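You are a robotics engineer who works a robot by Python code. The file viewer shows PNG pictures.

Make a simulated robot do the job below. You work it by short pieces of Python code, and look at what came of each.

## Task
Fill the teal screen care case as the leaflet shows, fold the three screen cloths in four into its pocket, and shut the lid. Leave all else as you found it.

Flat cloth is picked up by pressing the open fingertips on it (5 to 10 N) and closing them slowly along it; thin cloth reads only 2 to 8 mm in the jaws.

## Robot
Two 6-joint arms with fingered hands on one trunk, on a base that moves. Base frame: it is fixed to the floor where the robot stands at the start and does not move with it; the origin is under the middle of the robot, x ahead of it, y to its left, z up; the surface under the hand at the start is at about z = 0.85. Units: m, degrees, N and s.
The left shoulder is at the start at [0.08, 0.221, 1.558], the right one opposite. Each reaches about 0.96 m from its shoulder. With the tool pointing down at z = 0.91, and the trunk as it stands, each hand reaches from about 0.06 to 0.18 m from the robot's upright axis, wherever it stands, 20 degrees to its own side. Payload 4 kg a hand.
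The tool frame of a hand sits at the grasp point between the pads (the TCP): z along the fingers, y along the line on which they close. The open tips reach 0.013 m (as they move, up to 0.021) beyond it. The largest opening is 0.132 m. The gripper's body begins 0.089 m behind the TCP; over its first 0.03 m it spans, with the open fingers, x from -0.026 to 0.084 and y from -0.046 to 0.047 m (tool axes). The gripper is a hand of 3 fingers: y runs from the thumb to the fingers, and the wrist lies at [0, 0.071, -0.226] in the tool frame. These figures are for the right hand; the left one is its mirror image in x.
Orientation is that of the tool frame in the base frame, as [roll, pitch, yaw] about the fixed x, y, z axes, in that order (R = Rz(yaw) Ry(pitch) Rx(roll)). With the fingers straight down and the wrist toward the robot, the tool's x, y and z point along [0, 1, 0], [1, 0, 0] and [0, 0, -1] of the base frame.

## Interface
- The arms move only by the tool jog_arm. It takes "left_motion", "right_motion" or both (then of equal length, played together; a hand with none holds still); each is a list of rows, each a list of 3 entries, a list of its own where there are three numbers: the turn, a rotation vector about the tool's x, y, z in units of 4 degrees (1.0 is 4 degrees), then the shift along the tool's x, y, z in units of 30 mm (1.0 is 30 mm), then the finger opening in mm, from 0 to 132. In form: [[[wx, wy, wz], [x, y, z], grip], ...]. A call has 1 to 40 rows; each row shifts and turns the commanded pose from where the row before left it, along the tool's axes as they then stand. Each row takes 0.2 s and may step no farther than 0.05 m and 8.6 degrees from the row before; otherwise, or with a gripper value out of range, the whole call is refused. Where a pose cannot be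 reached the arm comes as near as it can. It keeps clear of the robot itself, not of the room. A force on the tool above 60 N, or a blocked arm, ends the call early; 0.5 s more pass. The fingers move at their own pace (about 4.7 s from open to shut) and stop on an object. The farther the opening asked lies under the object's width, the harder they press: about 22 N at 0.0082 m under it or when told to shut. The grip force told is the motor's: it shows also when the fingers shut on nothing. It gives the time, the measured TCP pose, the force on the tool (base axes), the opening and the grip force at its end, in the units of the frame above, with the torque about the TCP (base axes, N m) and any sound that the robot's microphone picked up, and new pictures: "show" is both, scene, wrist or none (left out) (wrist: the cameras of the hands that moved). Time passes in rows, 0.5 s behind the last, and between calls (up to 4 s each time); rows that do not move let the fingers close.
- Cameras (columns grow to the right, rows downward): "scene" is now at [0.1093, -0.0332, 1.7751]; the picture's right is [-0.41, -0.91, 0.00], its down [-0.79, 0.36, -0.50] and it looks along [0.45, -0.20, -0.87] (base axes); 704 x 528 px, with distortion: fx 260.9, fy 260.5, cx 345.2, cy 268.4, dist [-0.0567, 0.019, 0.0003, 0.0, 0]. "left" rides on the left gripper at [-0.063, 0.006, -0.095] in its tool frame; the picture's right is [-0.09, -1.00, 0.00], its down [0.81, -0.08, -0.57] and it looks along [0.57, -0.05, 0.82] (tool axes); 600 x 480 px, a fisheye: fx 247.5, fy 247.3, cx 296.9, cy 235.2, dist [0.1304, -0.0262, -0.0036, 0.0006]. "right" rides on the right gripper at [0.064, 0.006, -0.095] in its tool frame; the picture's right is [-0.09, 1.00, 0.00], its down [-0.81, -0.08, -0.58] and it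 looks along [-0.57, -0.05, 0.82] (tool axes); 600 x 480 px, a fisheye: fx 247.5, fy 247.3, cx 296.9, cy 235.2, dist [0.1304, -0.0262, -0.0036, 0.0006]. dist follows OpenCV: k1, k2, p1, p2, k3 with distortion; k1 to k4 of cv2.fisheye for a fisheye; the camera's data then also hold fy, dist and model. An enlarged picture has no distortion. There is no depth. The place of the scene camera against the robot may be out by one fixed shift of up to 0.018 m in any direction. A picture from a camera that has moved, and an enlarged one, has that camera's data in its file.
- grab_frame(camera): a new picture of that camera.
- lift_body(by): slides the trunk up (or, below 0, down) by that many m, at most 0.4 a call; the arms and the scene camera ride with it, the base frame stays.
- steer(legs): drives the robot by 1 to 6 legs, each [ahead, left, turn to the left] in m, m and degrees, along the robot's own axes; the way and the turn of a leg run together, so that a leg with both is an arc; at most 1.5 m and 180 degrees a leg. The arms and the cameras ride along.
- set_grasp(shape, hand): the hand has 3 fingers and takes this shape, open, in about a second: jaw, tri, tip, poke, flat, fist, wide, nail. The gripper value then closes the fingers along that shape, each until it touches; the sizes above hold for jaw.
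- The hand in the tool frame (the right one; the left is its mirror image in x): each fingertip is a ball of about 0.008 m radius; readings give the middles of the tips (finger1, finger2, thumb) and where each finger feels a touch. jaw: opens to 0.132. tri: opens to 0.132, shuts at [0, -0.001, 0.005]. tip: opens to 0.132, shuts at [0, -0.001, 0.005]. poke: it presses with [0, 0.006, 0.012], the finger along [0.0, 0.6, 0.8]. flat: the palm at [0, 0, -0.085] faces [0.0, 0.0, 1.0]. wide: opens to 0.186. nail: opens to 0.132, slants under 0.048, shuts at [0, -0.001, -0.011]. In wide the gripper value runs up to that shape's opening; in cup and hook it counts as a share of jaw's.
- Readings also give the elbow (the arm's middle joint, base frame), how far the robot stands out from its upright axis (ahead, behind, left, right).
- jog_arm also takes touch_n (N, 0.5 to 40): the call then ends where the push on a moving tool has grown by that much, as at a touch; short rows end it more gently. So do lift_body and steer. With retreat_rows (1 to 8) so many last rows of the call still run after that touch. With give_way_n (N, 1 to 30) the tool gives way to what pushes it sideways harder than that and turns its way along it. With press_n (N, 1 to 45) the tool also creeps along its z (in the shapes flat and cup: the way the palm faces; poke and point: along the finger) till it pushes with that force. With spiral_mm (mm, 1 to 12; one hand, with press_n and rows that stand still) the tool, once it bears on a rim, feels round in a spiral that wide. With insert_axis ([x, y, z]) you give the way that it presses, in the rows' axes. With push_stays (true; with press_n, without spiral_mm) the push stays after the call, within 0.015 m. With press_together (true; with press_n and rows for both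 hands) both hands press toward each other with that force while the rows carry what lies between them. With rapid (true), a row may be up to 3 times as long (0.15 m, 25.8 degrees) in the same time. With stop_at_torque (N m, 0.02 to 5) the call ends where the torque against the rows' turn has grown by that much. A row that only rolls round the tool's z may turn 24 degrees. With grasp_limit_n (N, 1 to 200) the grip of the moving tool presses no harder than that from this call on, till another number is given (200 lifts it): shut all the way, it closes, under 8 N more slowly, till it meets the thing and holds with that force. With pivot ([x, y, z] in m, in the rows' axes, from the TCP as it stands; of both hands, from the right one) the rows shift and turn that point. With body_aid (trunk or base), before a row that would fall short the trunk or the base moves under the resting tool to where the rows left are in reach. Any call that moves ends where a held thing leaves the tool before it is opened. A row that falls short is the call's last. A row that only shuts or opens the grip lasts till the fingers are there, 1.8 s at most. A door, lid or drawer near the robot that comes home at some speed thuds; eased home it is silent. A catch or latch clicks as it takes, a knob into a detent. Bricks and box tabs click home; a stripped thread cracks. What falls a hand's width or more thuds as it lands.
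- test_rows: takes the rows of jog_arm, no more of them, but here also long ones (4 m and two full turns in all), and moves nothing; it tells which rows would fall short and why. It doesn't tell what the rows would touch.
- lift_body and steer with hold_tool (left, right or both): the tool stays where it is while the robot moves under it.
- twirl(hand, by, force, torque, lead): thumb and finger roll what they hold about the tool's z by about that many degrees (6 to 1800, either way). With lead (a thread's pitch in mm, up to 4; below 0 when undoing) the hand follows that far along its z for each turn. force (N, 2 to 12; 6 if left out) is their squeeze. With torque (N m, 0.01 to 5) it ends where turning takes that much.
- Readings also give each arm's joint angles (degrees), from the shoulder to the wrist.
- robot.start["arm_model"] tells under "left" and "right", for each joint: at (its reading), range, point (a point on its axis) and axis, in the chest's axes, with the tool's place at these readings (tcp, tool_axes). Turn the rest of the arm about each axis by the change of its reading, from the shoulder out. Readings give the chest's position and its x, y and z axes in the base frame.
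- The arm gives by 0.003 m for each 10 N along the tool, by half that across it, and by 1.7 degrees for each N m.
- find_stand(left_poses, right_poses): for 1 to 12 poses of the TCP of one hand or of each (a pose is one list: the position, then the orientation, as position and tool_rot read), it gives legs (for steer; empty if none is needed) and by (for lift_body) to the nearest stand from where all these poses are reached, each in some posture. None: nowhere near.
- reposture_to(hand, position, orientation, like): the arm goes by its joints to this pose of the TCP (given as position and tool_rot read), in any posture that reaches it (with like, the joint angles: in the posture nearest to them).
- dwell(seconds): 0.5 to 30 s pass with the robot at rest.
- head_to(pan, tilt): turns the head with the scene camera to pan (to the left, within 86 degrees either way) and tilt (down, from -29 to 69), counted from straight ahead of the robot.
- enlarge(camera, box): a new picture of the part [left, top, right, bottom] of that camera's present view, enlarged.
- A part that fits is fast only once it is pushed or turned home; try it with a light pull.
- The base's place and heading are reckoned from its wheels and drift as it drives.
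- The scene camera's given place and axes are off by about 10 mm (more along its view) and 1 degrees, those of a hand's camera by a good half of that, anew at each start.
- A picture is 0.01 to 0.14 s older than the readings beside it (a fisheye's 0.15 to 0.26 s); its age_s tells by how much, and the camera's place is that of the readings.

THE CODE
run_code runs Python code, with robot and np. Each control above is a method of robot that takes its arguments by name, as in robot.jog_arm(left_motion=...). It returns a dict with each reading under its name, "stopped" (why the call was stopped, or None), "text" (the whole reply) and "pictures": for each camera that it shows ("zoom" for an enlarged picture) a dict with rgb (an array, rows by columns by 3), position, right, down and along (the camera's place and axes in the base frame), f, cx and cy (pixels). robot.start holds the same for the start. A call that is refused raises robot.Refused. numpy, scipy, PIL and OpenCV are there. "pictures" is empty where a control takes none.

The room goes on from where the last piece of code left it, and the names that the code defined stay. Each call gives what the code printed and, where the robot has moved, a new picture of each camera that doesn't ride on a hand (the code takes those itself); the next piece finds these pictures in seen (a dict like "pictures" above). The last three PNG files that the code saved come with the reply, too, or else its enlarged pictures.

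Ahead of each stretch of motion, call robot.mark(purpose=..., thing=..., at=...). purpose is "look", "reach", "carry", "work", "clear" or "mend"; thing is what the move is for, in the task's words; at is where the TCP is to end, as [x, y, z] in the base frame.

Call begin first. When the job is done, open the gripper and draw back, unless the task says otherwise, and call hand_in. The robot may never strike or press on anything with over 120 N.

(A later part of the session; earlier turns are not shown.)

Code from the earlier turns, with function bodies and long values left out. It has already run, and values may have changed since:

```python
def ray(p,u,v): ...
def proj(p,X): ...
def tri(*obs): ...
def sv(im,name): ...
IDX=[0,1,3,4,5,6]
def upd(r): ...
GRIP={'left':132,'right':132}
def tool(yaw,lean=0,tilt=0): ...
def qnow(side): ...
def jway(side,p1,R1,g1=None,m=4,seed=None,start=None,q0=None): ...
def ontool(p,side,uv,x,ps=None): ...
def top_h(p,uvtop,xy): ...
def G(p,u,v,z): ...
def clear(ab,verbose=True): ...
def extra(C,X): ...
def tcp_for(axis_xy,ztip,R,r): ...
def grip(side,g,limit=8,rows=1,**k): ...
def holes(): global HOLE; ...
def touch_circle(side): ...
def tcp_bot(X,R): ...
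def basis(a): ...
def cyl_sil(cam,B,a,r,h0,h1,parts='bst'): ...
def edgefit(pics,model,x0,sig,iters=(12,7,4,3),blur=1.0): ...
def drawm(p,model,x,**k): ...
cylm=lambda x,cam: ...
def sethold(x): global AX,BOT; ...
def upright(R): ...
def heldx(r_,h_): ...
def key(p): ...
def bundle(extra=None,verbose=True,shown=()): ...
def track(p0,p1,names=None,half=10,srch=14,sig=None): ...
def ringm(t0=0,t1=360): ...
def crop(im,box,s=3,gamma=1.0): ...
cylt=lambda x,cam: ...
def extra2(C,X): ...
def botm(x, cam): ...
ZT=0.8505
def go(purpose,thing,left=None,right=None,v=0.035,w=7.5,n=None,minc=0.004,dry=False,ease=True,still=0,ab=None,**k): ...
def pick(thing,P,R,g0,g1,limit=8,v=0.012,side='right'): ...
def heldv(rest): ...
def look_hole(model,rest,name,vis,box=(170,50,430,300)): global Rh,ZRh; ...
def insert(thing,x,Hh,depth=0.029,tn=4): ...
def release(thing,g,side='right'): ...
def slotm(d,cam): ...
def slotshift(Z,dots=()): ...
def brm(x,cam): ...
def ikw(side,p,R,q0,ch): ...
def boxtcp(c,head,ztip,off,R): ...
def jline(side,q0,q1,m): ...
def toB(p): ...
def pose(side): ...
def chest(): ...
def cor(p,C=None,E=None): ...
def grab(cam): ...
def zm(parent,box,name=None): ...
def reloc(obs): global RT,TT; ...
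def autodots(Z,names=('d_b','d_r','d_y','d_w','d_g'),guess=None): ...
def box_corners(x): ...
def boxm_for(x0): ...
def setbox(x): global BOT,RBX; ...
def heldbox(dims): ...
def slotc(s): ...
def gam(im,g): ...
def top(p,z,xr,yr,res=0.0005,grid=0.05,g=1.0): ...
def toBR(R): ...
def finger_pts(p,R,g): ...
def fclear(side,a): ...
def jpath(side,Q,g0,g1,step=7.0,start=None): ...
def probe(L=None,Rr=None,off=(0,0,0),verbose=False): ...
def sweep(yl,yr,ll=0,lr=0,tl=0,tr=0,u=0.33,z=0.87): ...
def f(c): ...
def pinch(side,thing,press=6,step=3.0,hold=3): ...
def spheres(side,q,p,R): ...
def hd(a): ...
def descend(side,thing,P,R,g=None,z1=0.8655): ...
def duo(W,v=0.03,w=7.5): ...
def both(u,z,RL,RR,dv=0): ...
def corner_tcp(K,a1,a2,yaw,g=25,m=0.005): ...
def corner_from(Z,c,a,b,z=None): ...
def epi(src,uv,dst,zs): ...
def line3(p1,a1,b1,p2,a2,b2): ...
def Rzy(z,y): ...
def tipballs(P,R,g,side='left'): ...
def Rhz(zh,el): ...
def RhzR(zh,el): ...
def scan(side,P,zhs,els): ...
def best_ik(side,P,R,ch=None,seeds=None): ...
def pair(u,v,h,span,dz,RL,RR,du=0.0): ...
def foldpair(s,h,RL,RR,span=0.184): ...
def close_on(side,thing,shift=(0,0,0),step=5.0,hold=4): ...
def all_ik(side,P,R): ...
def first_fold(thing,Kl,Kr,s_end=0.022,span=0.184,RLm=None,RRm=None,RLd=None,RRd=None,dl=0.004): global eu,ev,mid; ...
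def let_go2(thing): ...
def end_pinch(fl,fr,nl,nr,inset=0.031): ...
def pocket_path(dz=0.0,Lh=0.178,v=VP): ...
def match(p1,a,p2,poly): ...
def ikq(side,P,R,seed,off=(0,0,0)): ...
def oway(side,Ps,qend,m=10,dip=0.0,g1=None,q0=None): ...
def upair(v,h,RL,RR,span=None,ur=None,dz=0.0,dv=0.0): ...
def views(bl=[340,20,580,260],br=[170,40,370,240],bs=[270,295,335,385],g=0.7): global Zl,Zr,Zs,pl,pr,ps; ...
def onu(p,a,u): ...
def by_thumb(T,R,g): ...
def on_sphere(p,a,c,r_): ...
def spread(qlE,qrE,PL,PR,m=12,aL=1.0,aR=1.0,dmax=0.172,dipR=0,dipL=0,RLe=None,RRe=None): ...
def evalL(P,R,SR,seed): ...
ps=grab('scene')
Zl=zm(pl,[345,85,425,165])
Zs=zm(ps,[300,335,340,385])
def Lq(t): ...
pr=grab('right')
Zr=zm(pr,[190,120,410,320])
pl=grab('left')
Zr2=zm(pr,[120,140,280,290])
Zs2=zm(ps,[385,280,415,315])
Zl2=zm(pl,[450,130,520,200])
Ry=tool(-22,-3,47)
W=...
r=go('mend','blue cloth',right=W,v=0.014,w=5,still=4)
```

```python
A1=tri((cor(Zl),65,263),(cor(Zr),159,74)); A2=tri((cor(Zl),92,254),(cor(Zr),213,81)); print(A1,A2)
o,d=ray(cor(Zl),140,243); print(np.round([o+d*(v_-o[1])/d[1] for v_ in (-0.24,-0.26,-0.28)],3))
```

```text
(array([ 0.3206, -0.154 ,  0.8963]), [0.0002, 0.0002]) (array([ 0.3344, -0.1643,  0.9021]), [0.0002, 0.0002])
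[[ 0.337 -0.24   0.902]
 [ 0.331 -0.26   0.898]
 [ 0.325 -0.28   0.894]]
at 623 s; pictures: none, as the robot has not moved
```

```python
vp=-0.193
W=[([0.298,vp,1.058],Ry,None),([0.325,vp,1.05],Ry,None),([0.36,vp,1.046],tool(-21,-3,48),None),([0.39,vp,1.035],tool(-20,-3,49),None),([0.415,vp,1.018],tool(-18,-3,50),None),([0.436,vp,0.999],tool(-16,-3,52),None)]
r=go('work','blue cloth',right=W,v=0.011,w=5,still=2)
if r: views(bl=[420,110,560,250],br=[80,80,380,330],bs=[370,265,440,325])
```

```text
right end q [  5. -11. 109.  -5. -87.  10.] min margin 10 ikerr 0.0000
{('right', 'shelf'): (0.035, 'pip', 12)}
t 627.0 stopped: None chest z 1.5576 []
  right [ 0.436  -0.1928  0.9995] err [0.  0.2 0.5] [ 0.4 -0.1 -0.1] F [-0.2 -1.   1.1] w 0.0073 gf 22.8
at 627 s; pictures: scene, l.png, r.png, s.png
```

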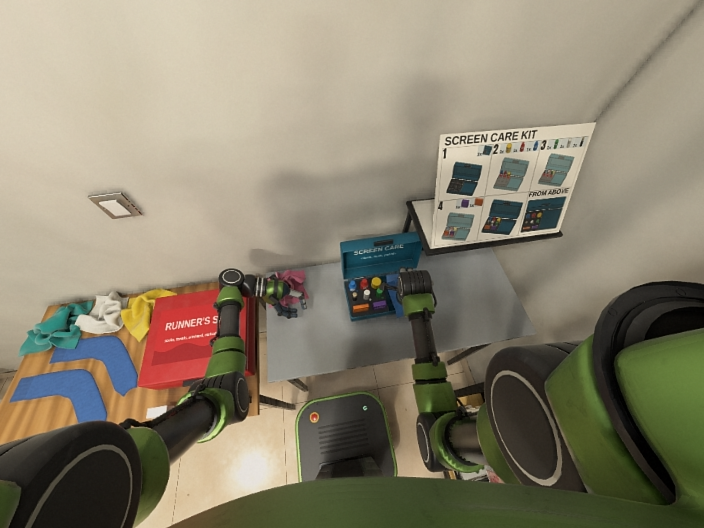

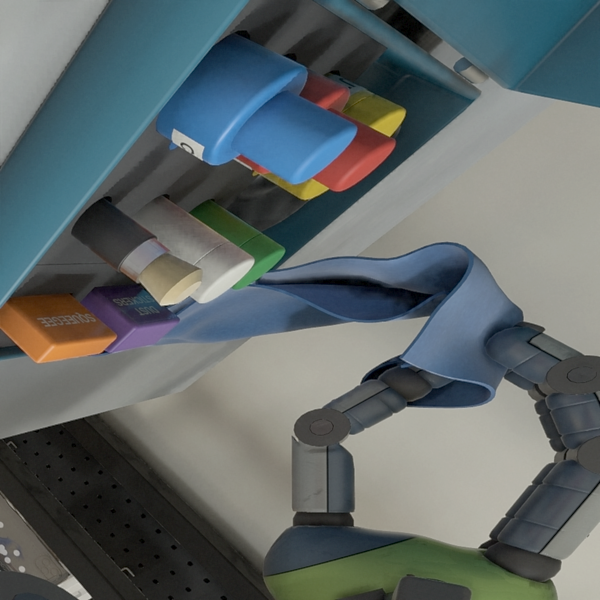

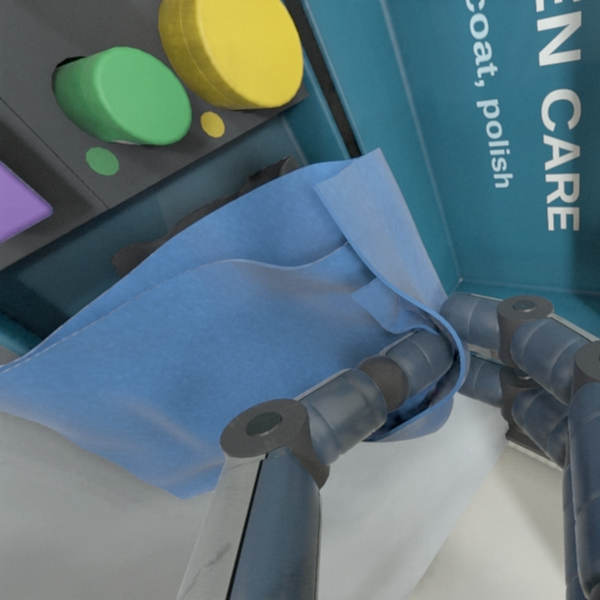

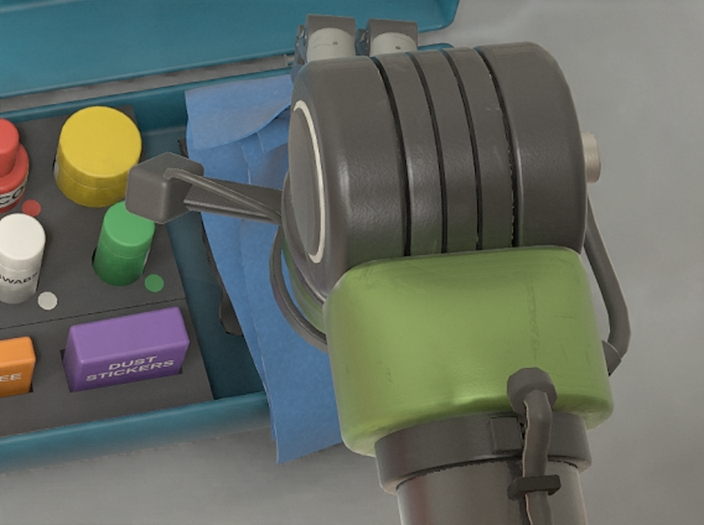

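```python
print(G(Zs,279,464,0.888).round(3),G(Zr,182,498,0.888).round(3))
W=[([0.465,vp,0.986],tool(-14,-3,54),None),([0.487,vp,0.968],tool(-12,-3,56),None)]
r=go('work','blue cloth',right=W,v=0.008,w=5,still=2)
if r: views(bl=[420,110,560,250],br=[60,60,400,360],bs=[370,265,440,325])
```

```text
[ 0.326 -0.159  0.888] [ 0.338 -0.251  0.888]
right end q [  6.  -5.  97.  -5. -76.   6.] min margin 29 ikerr 0.0000
{('right', 'shelf'): (0.039, 'wrist', 9), ('right', 'lid'): (0.043, 'pip', 9), ('right', 'case'): (0.046, 'thumbIP', 9), ('right', 'items'): (0.036, 'thumbIP', 9)}
t 629.3 stopped: None chest z 1.5576 []
  right [ 0.4875 -0.1923  0.9682] err [0.5 0.7 0.2] [-0.4  0.1 -0. ] F [-0.2 -0.7  0.8] w 0.0073 gf 22.5
at 629 s; pictures: scene, l.png, r.png, s.png
```

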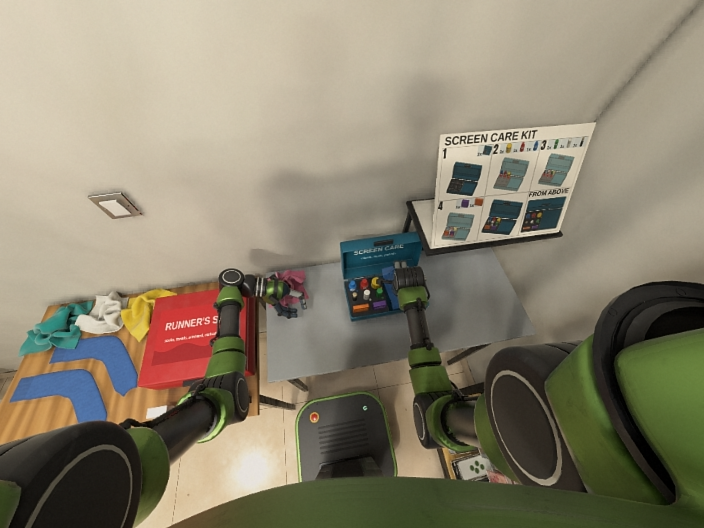

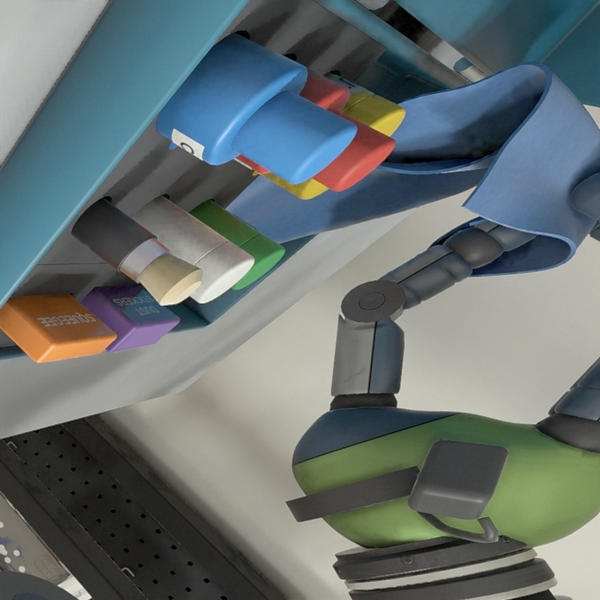

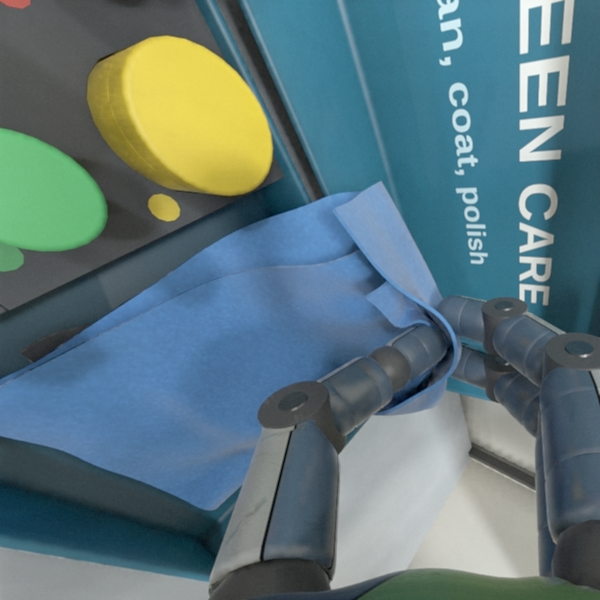

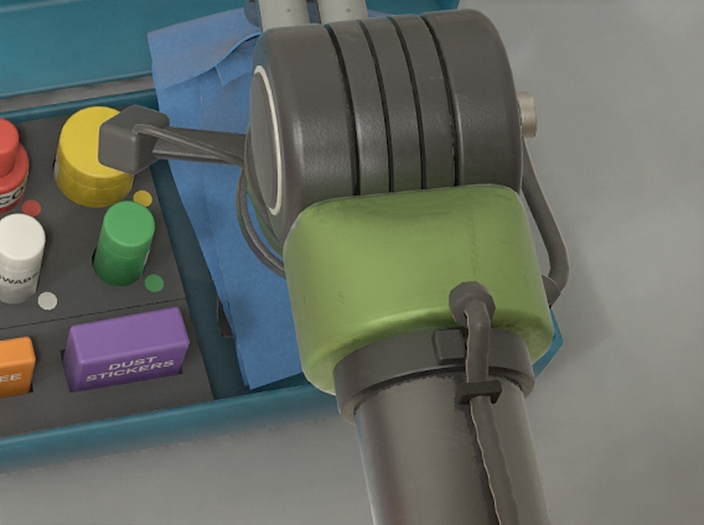

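```python
print(G(Zs,248,390,0.864).round(3),G(Zr,215,512,0.864).round(3),G(Zr,100,465,0.864).round(3))
W=[([0.478,-0.196,0.948],tool(-12,-3,53),None),([0.452,-0.199,0.934],tool(-12,-3,45),None),([0.415,-0.201,0.909],tool(-12,-4,35),None)]
r=go('work','blue cloth',right=W,v=0.009,w=5,still=2,minc=0.002)
if r: views(bl=[420,110,560,250],br=[120,60,460,360],bs=[370,265,440,325])
```

```text
[ 0.368 -0.161  0.864] [ 0.379 -0.272  0.864] [ 0.378 -0.206  0.864]
right end q [  9.  -4.  93.  -4. -94.   3.] min margin 21 ikerr 0.0000
{('right', 'shelf'): (0.023, 'wrist', 13), ('right', 'lid'): (0.043, 'pip', 1), ('right', 'case'): (0.011, 'thumbIP', 13), ('right', 'items'): (0.034, 'thumbIP', 3)}
t 632.4 stopped: None chest z 1.5576 []
  right [ 0.4151 -0.2016  0.909 ] err [ 0.1 -0.6  0. ] [ 0.3 -0.4  0.3] F [ 0.2 -0.8  0.1] w 0.0073 gf 22.3
at 632 s; pictures: scene, l.png, r.png, s.png
```

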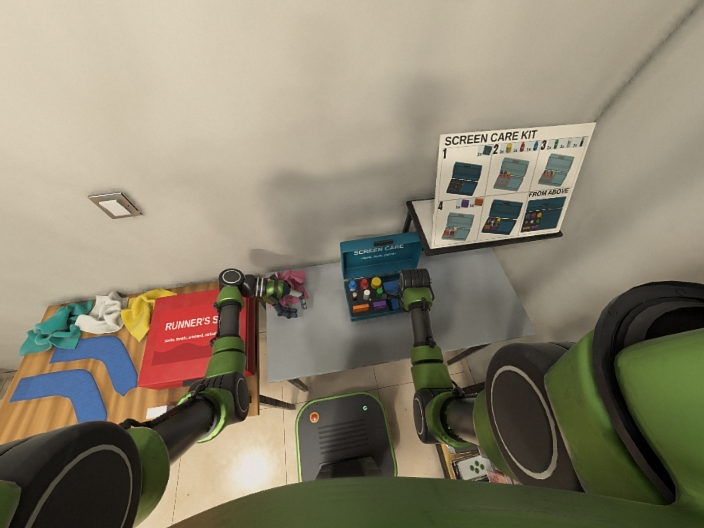

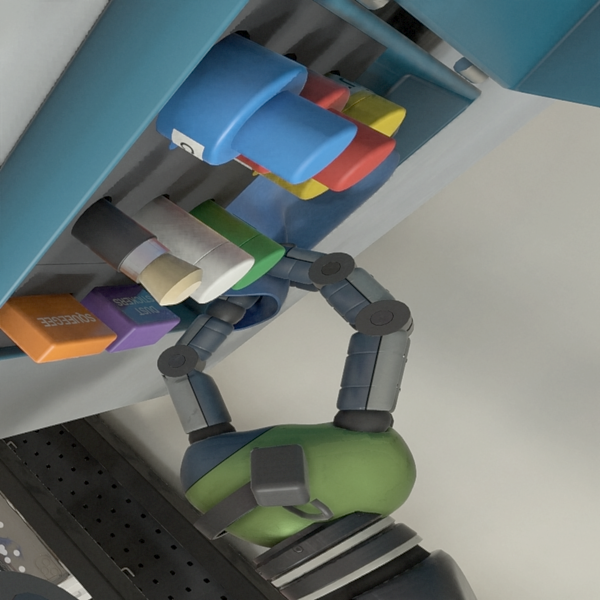

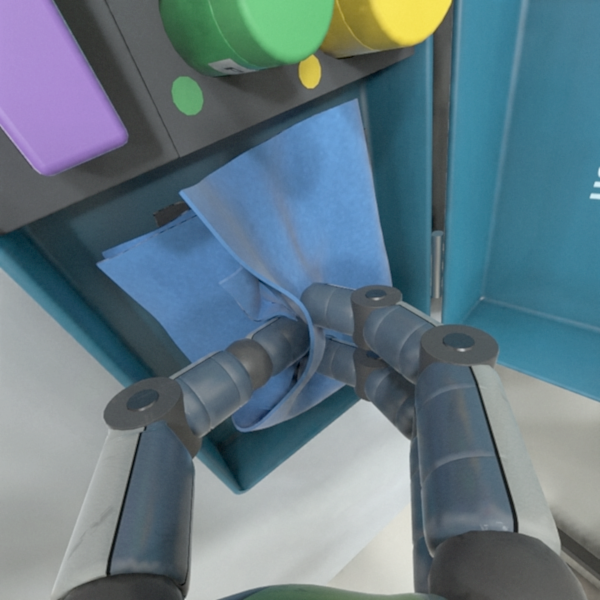

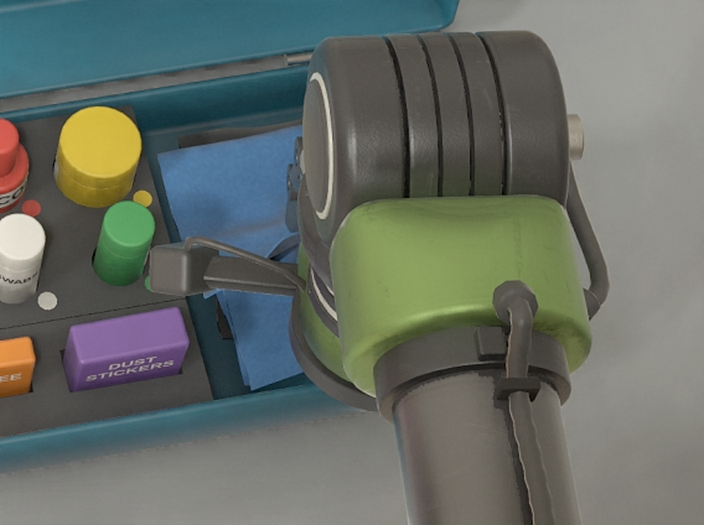

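```python
views([420,110,560,250],[150,100,450,400],[370,265,440,325])
```

```text
at 632 s; pictures: l.png, r.png, s.png
```

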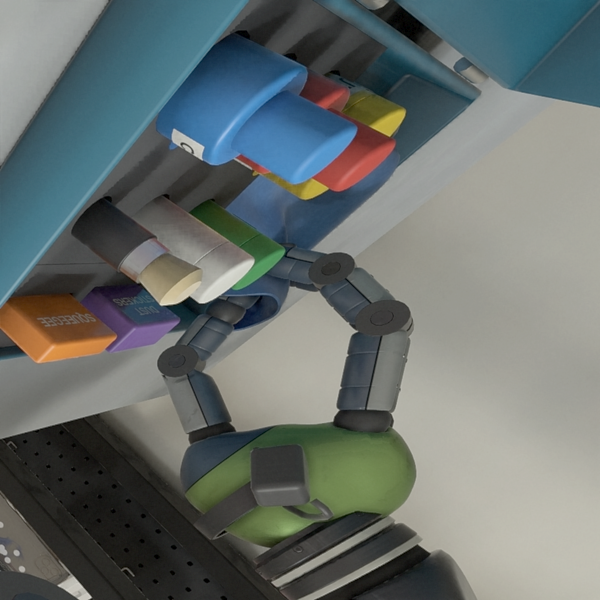

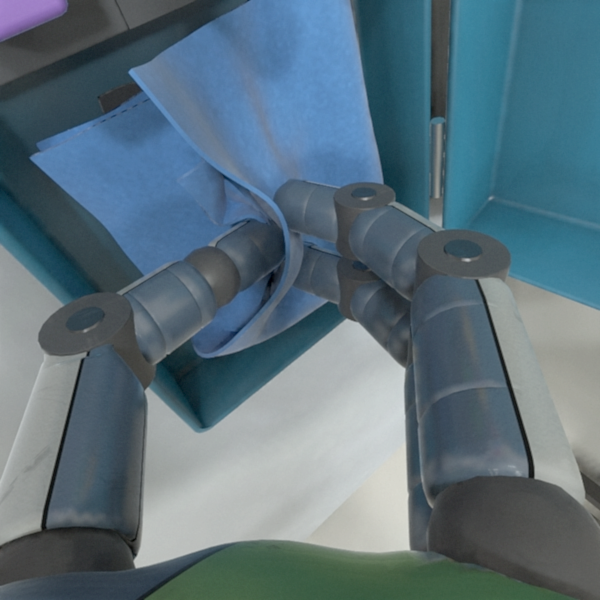

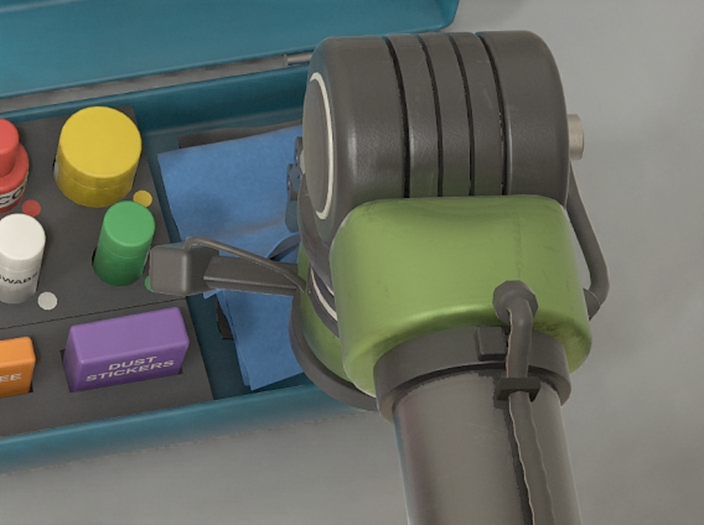

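```python
p,R=pose('right'); vp=p[1]
robot.mark(purpose='clear',thing='blue screen cloth',at=toB(p+[-0.006,0,0.006]))
d=R.T@np.array([-0.006,0,0.006])/4/0.03
r=upd(robot.jog_arm(right_motion=[[[0,0,0],[float(x) for x in d],float(g)] for g in (5,10,15,20)])); GRIP['right']=20
print(r['stopped'],r['right_grip_width'])
r=go('clear','blue screen cloth',right=[([0.39,vp,0.919],tool(-12,-4,38),24),([0.365,vp,0.932],tool(-12,-3,44),26),([0.345,vp+0.02,0.985],tool(0,-3,48),28)],v=0.01,minc=0.002,still=2)
views([420,110,560,250],[150,60,450,360],[370,265,440,325])
```

```text
None 0.0205
right end q [ 13. -23. 118.  -1. -86. -14.] min margin 21 ikerr 0.0000
{('right', 'shelf'): (0.034, 'wrist', 1), ('right', 'case'): (0.019, 'thumbIP', 1), ('right', 'items'): (0.042, 'thumbIP', 1)}
t 636.8 stopped: None chest z 1.5576 []
  right [ 0.3457 -0.1817  0.9851] err [ 0.7 -0.1  0.1] [-0.3  0.3 -0.3] F [-0.2 -0.8  0. ] w 0.0277 gf 0.0
at 637 s; pictures: scene, l.png, r.png, s.png
```

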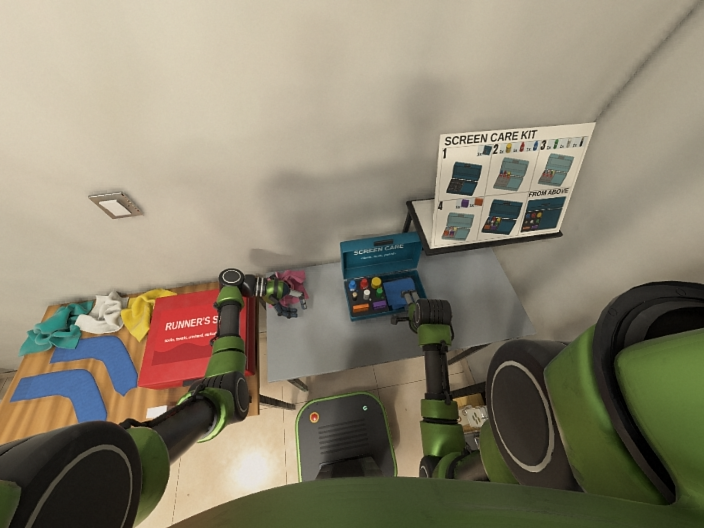

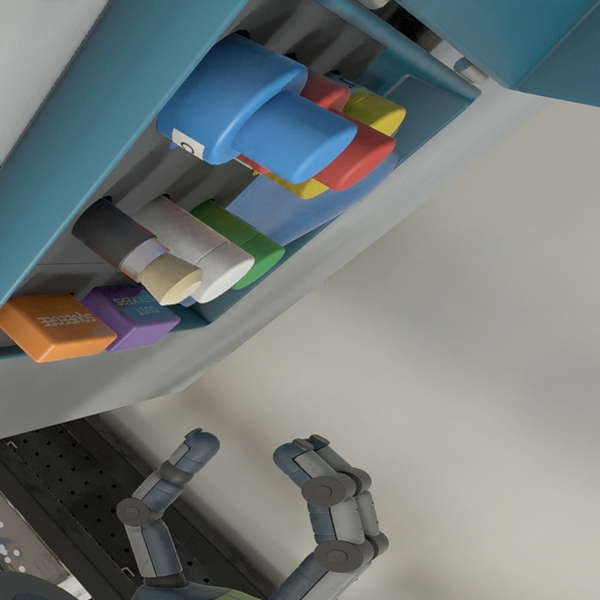

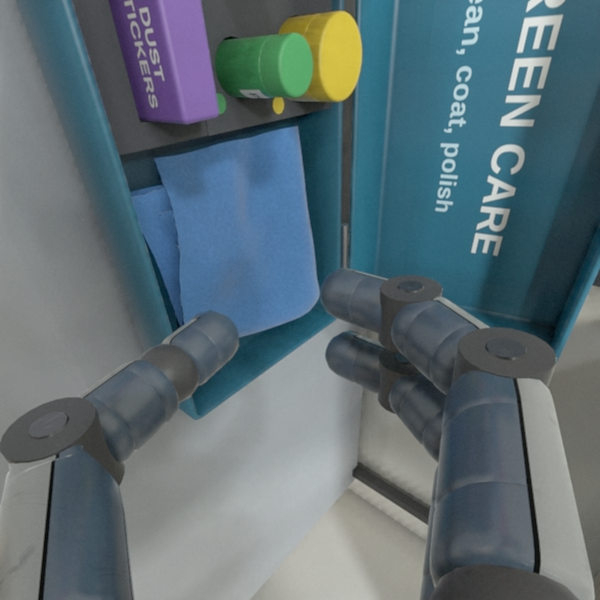

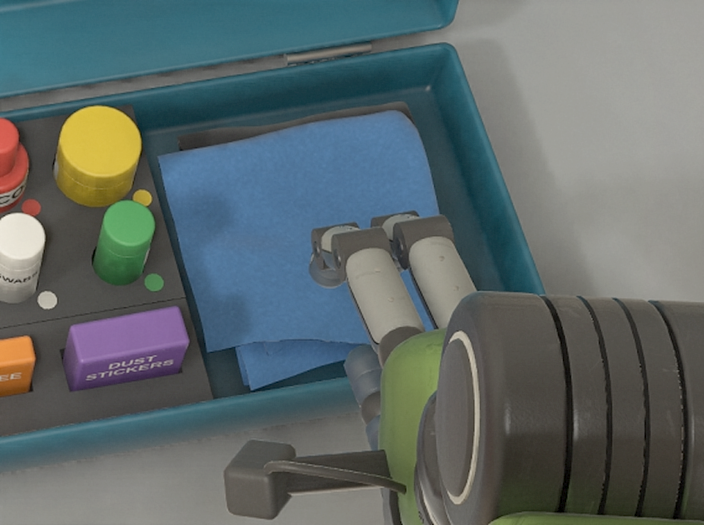

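```python
for nm,a,z in [('top near-left',(208,352),0.872),('top far-left',(160,156),0.872),('top far-right',(408,112),0.875),('low near-left',(250,390),0.866),('low2',(237,349),0.866)]:
    print(nm,G(Zs,a[0],a[1],z).round(4))
Z2=zm(pr,[190,110,330,250]); sv(gam(Z2['rgb'],0.7),'r.png')
Z3=zm(ps,[255,255,325,325]); sv(gam(Z3['rgb'],0.7),'s.png')
sv(gam(pl['rgb'],0.7),'l.png')
for nm,a,z in [('top near-left',(155,157),0.872),('top far-left',(298,127),0.872),('top far-right',(318,305),0.875),('top near-right',(185,325),0.872),('low',(131,192),0.866)]:
    print(nm,G(Zr,a[0],a[1],z).round(4))
```

```text
top near-left [ 0.385 -0.146  0.872]
top far-left [ 0.482  -0.1475  0.872 ]
top far-right [ 0.4847 -0.2651  0.875 ]
low near-left [ 0.3671 -0.1612  0.866 ]
low2 [ 0.3866 -0.1604  0.866 ]
top near-left [ 0.3839 -0.1461  0.872 ]
top far-left [ 0.4885 -0.1472  0.872 ]
top far-right [ 0.5028 -0.2812  0.875 ]
top near-right [ 0.3772 -0.2377  0.872 ]
low [ 0.3701 -0.1597  0.866 ]
at 637 s; pictures: r.png, s.png, l.png
```

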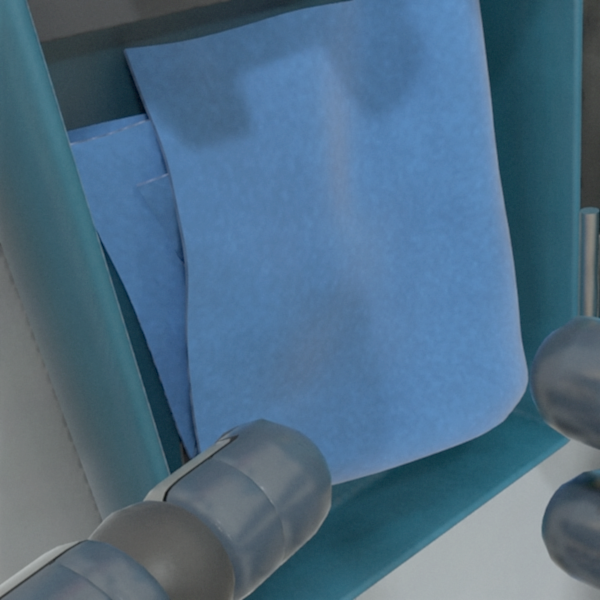

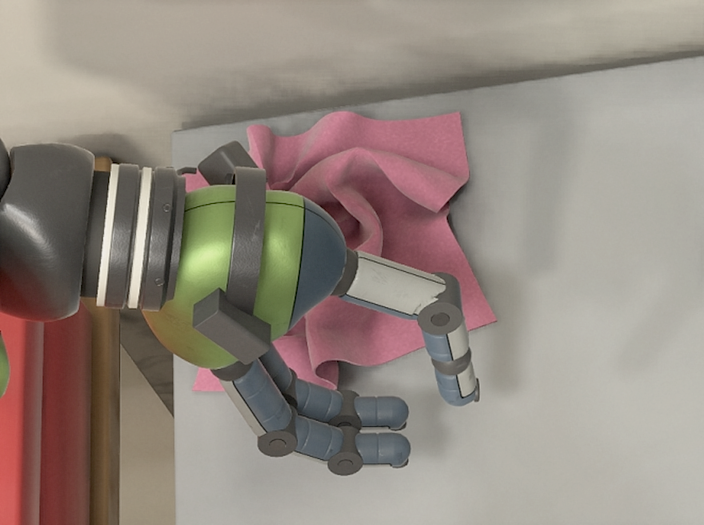

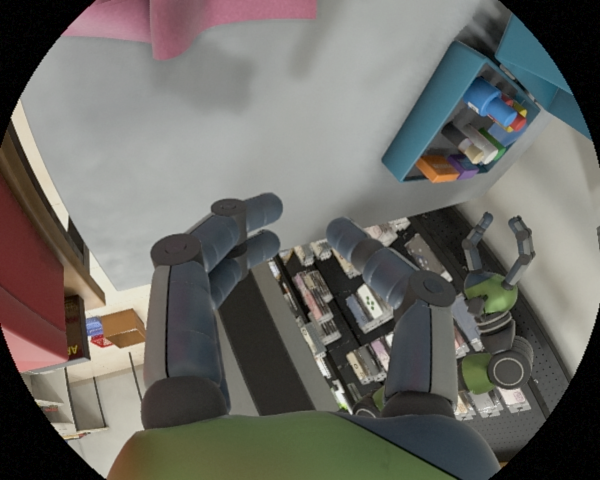

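```python
Zs=zm(ps,[285,280,325,320]); sv(gam(Zs['rgb'],0.8),'s.png')
Zl=zm(pl,[140,0,360,120]); sv(gam(Zl['rgb'],0.8),'l.png')
T_=top(ps,ZT+0.002,(0.40,0.64),(0.10,0.35),res=0.0004,grid=0.02,g=0.8)
try: sv(T_,'r.png')
except Exception as e: print(type(T_),e)
print(Zs['rgb'].shape,Zl['rgb'].shape)
```

```text
(525, 704, 3) (600, 600, 3)
at 637 s; pictures: s.png, l.png, r.png
```

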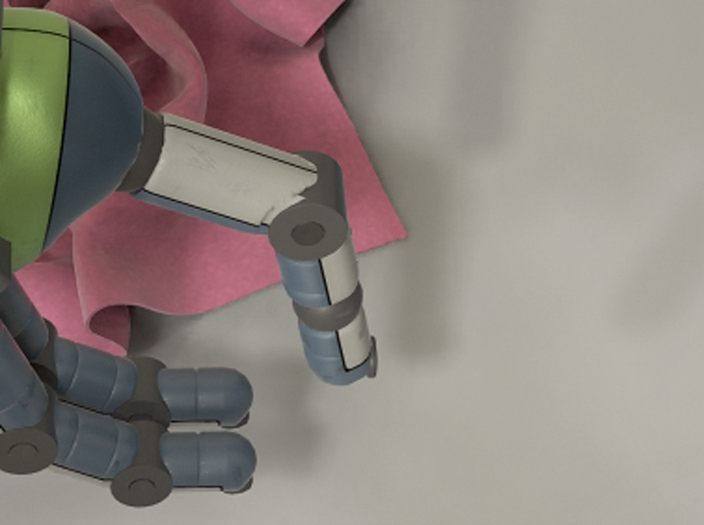

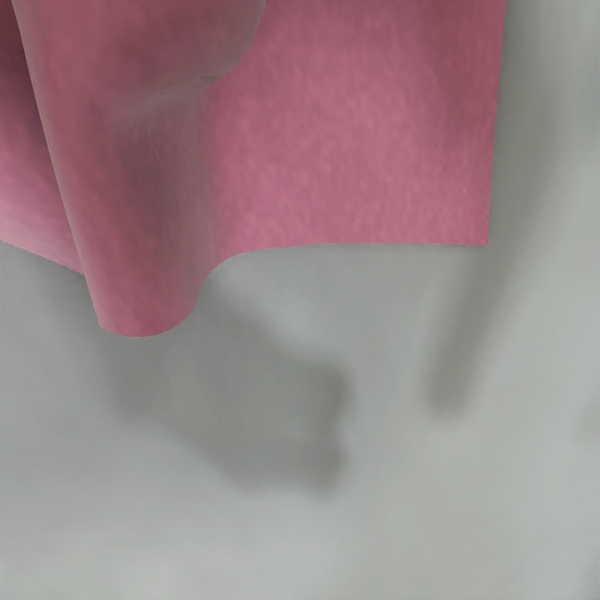

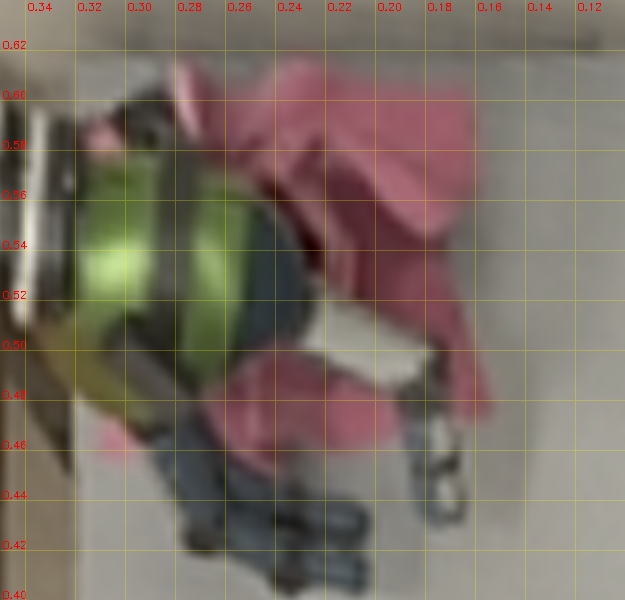

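```python
KC,a1,a2=corner_from(Zs,(408,237),(325,60),(200,312))
KC2,b1,b2=corner_from(Zl,(488,244),(503,5),(320,243))
Zl2=zm(pl,[40,0,180,70]); sv(gam(Zl2['rgb'],0.8),'l.png')
Zs2=zm(ps,[265,290,295,315]); sv(gam(Zs2['rgb'],0.8),'s.png')
for h in (0.06,0.1,0.14,0.18,0.22):
    print(h,'R',all_ik('right',[0.495,0.178,0.864+h],tool(12)),'L',all_ik('left',[0.482,0.29,0.864+h],tool(0)))
print(qnow('left')[IDX].round(),qnow('right')[IDX].round())
```

```text
corner [0.4724 0.15   0.8515] [ 17.5 102.8]
corner [0.4748 0.1518 0.8515] [ 18.9 102.9]
0.06 R [] L []
0.1 R [] L []
0.14 R [[-29, 57, 12, 11, -108, 17]] L []
0.18 R [] L []
0.22 R [] L []
[  5.  11.  69.  70. -96.  99.] [ 13. -24. 118.  -1. -86. -13.]
at 637 s; pictures: l.png, s.png
```

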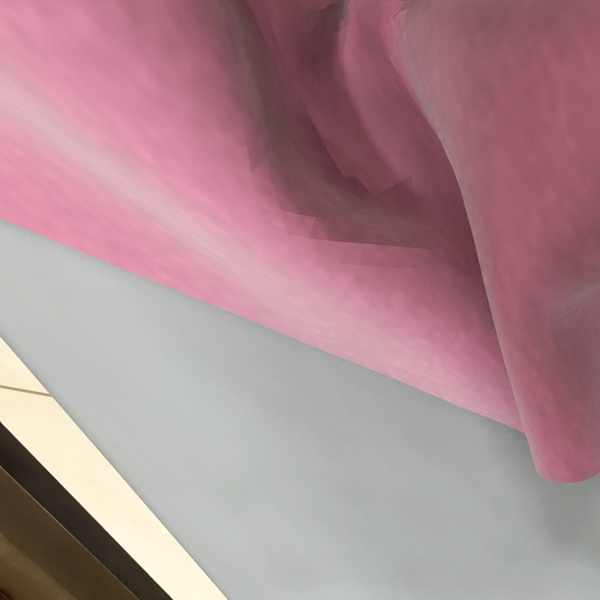

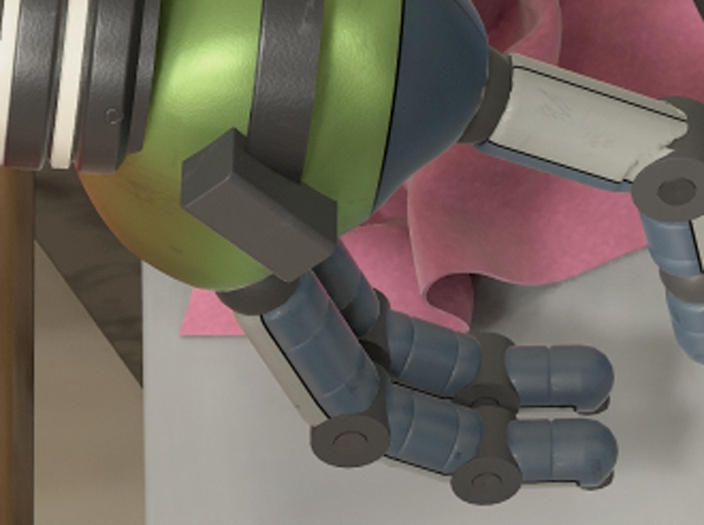

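```python
KL,c1,c2=corner_from(Zs2,(180,335),(191,290),(245,336))
for h in (0.0,0.03,0.065,0.1,0.14,0.18):
    for tl in (0,8,15):
        ql,el=ikq('left',[0.482,0.29,0.864+h],tool(0,0,tl),[-20,5,30,0,-100,0])
        qr,er=ikq('right',[0.495,0.178,0.864+h],tool(12,0,tl),[-25,50,20,10,-100,15])
        print(h,tl,'L',ql[IDX].round(),round(el,4),'R',qr[IDX].round(),round(er,4))
```

```text
corner [0.4582 0.3095 0.8515] [ -13.7 -100. ]
0.0 0 L [ -4.  44.  12.   2. -96.   3.] 0.0032 R [-29.  47.  12.  11. -91.  14.] 0.0605
0.0 8 L [  -4.   28.   43.    2. -103.    4.] 0.0 R [-30.  47.  12.   9. -86.  15.] 0.0376
0.0 15 L [  -4.   21.   54.    2. -101.    4.] 0.0 R [-31.  46.  12.   8. -80.  16.] 0.0187
0.03 0 L [  -4.   35.   36.    2. -110.    4.] 0.0 R [-29.  49.  12.  11. -95.  15.] 0.0462
0.03 8 L [  -4.   25.   53.    2. -110.    4.] 0.0 R [-30.  49.  12.   9. -89.  15.] 0.0229
0.03 15 L [  -4.   19.   63.    2. -107.    4.] 0.0 R [-31.  48.  12.   8. -84.  16.] 0.0033
0.065 0 L [  -4.   34.   40.    3. -115.    4.] 0.0138 R [-29.  52.  12.  11. -99.  15.] 0.0306
0.065 8 L [  -4.   24.   60.    2. -115.    4.] 0.0089 R [-30.  51.  12.   9. -93.  16.] 0.0068
0.065 15 L [  -4.   18.   70.    2. -113.    4.] 0.0 R [-31.  39.  36.   8. -99.  18.] 0.0
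0.1 0 L [  -4.   41.   32.    3. -115.    4.] 0.0387 R [ -29.   54.   12.   11. -103.   16.] 0.0161
0.1 8 L [  -4.   24.   61.    2. -115.    4.] 0.0372 R [ -30.   45.   31.   10. -106.   18.] 0.0
0.1 15 L [  -4.   17.   75.    2. -115.    5.] 0.0193 R [ -31.   36.   48.    8. -107.   19.] 0.0
0.14 0 L [  -4.   51.   17.    2. -115.    4.] 0.0608 R [ -29.   57.   12.   11. -108.   17.] 0.001
0.14 8 L [  -4.   24.   64.    2. -115.    5.] 0.069 R [ -30.   42.   43.   10. -115.   20.] 0.0042
0.14 15 L [  -4.   16.   80.    2. -115.    5.] 0.0486 R [ -31.   34.   57.    9. -115.   21.] 0.0003
0.18 0 L [  -4.   62.    2.    2. -113.    3.] 0.0741 R [ -29.   65.    2.   11. -107.   16.] 0.0104
0.18 8 L [  -4.   22.   71.    3. -115.    5.] 0.0997 R [ -30.   49.   35.   10. -115.   20.] 0.0291
0.18 15 L [  -4.   14.   86.    2. -115.    5.] 0.0767 R [ -31.   37.   56.    9. -115.   22.] 0.0291
at 637 s; pictures: none, as the robot has not moved
```

```python
K=(KC+KC2)/2; PP=corner_tcp(K,18,103,13,g=23); print(PP)
for h in (0.03,0.04,0.05,0.06,0.07):
    for dz in (-0.004,0.02,0.035):
        ql,el=ikq('left',PP+[0,0,h+dz],tool(13),[0,20,30,0,-100,10]); print(h,dz,ql[IDX].round(),round(el,4))
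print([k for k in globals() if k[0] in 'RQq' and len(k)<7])
```

```text
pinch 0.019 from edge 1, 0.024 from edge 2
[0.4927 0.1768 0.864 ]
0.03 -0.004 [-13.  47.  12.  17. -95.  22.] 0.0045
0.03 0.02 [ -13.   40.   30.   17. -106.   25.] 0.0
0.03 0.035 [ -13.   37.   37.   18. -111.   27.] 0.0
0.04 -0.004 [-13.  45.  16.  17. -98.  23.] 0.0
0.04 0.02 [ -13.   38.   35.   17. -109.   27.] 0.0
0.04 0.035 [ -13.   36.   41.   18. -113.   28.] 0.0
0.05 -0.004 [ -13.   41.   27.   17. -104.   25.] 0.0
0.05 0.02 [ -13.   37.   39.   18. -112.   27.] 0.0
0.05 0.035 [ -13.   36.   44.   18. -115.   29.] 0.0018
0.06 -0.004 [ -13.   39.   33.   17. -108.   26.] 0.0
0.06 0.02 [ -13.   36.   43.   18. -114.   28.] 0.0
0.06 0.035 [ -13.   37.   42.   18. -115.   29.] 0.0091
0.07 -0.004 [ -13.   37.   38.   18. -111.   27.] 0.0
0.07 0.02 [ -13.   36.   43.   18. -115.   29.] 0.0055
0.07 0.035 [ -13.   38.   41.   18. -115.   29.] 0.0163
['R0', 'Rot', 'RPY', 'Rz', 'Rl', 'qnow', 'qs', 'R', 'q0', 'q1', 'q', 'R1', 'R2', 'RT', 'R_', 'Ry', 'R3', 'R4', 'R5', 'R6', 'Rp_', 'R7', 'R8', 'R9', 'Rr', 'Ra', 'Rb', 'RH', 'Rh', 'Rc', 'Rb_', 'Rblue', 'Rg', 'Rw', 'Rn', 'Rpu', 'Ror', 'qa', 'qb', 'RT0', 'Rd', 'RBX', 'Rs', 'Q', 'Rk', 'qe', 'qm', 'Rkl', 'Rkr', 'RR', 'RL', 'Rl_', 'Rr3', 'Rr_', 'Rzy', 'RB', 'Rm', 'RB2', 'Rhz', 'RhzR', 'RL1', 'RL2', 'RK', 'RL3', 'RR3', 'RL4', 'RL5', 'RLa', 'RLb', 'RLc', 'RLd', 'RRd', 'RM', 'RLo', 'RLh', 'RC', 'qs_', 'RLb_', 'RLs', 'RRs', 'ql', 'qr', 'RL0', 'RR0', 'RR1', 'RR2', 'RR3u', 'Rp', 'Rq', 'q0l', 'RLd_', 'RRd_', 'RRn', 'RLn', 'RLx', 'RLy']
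at 637 s; pictures: none, as the robot has not moved
```

```python
HT=0.05
Wl=jway('left',PP+[0,0,HT+0.018],tool(13),g1=23,m=5,seed=ikq('left',PP+[0,0,HT+0.018],tool(13),[-13,37,39,18,-112,27])[0])
print([np.round(w[0],3) for w in Wl])
Wl=[(np.array([w[0][0],w[0][1],max(w[0][2],0.932)]),w[1],w[2]) for w in Wl]
Wr=[([0.345,-0.11,1.015],tool(0,-3,50),24),([0.335,-0.04,1.03],tool(0,-3,52),22)]
r=go('reach','pink screen cloth',left=Wl,right=Wr,v=0.025,w=7)
if r:
    robot.mark(purpose='reach',thing='pink screen cloth',at=toB(PP+[0,0,0.018]))
    r=upd(robot.lift_body(by=-HT)); print(r['stopped'],pose('left')[0],pose('right')[0],chest()[0])
    views([180,100,420,340],[100,0,400,240],[265,270,325,325])
```

```text
[array([0.415, 0.192, 0.927]), array([0.438, 0.196, 0.914]), array([0.46 , 0.194, 0.912]), array([0.479, 0.188, 0.919]), array([0.493, 0.177, 0.932])]
left end q [ -13.   37.   39.   18. -111.   27.] min margin 3 ikerr 0.0000
right end q [-24. -25. 125.  -8. -90.  23.] min margin 22 ikerr 0.0000
{('left', 'wall'): (0.015, 'wrist', 15)}
t 640.4 stopped: None chest z 1.5576 []
  left [0.4933 0.1765 0.9323] err [ 0.5 -0.3  0.3] [-0.2 -0.2 -0.2] F [-0.   0.6  1.3] w 0.0234 gf 0.0
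  right [ 0.334  -0.0402  1.0308] err [-1.  -0.2  0.8] [ 0.2 -0.1  0.3] F [-0.1 -1.1  0.8] w 0.0238 gf 0.0
None [0.4925 0.1767 0.8825] [ 0.334  -0.0409  0.9807] [-0.0761  0.1031  1.5073]
at 642 s; pictures: scene, l.png, r.png, s.png
```

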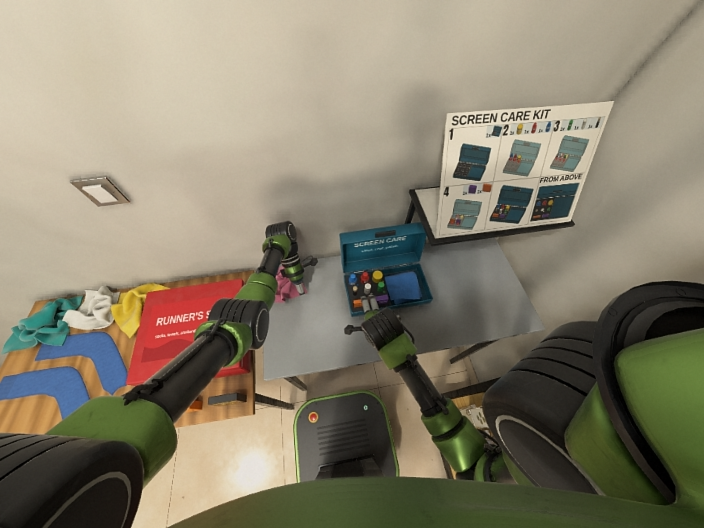

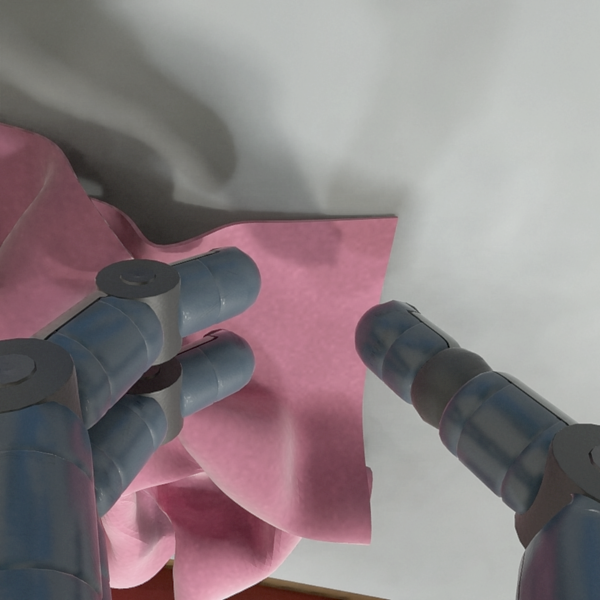

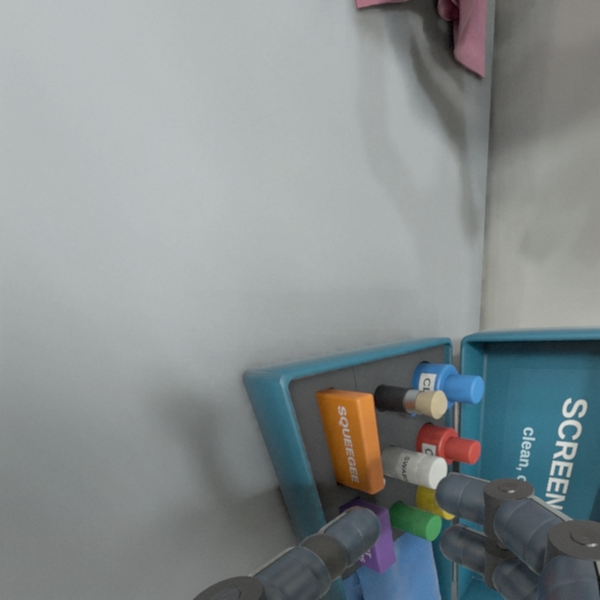

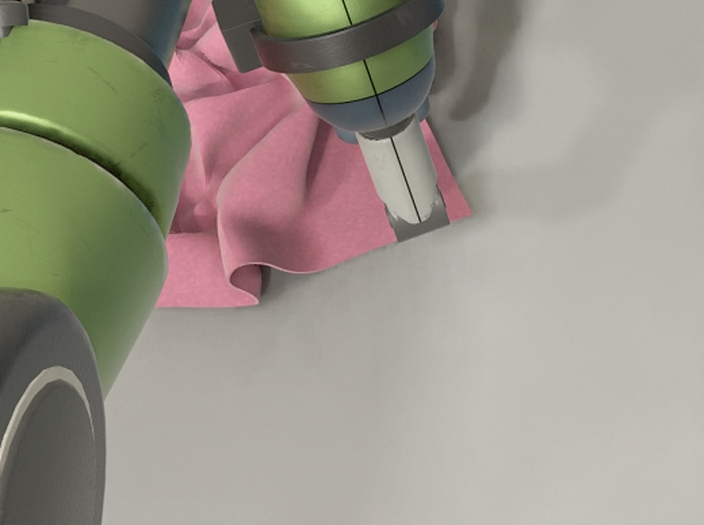

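```python
K,a1,a2=corner_from(Zl,(397,216),(235,222),(370,350),z=ZT+0.002)
PP=corner_tcp(K,a1,a2,13,g=23); print(PP)
im=Zl['rgb'].copy()
import cv2
for c,r_ in tipballs(PP,tool(13),23):
    x=proj(cor(Zl),np.r_[c[:2],ZT+0.002])[0]; cv2.circle(im,(int(x[0]),int(x[1])),6,(0,255,0),2)
sv(im,'l.png')
```

```text
corner [0.4751 0.1516 0.8525] [ 20.9 103.9]
pinch 0.020 from edge 1, 0.024 from edge 2
[0.4935 0.1796 0.864 ]
at 642 s; pictures: l.png
```

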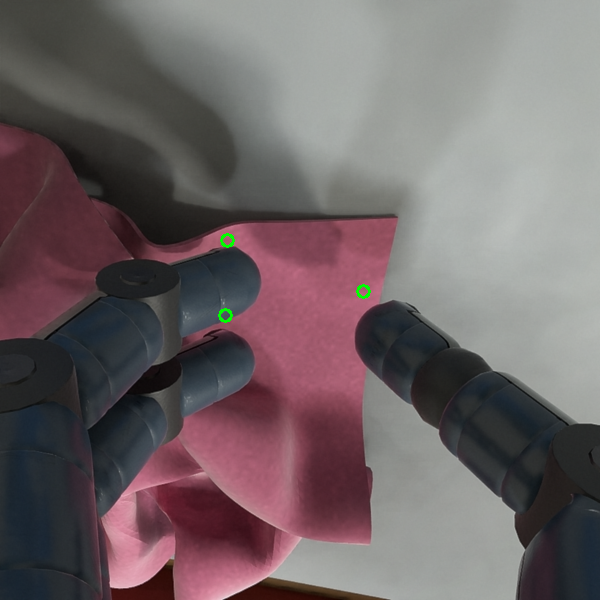

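```python
PP=np.array([0.4935,0.179,0.8645])
r=go('reach','pink screen cloth',left=[(PP,tool(14),23)],v=0.008,minc=-0.02)
if r:
    r=pinch('left','pink screen cloth')
    views([200,120,400,320],[100,0,400,240],[275,275,325,320])
```

```text
left end q [ -13.   39.   31.   18. -106.   26.] min margin 5 ikerr 0.0000
{('left', 'wall'): (0.015, 'wrist', 3), ('left', 'table'): (0.045, 'thumbIP', 3)}
t 642.8 stopped: None chest z 1.5073 []
  left [0.4941 0.1792 0.8654] err [0.6 0.2 0.9] [-0.1 -0.   0.3] F [ 0.8 -0.8  2.6] w 0.0234 gf 0.1
pinch t 644.5 stopped in row 4 (left hand): the held thing left the tool; the commanded pose is now the measured one [0.4945 0.1786 0.8642] w 0.0165 gf 0.1 F [0.7 1.2 4.9] tips [[-0.0126, 0.0154, 0.0036], [0.0116, 0.0143, 0.0048], [-0.0002, -0.0138, 0.003]] touch None
at 645 s; pictures: scene, l.png, r.png, s.png
```

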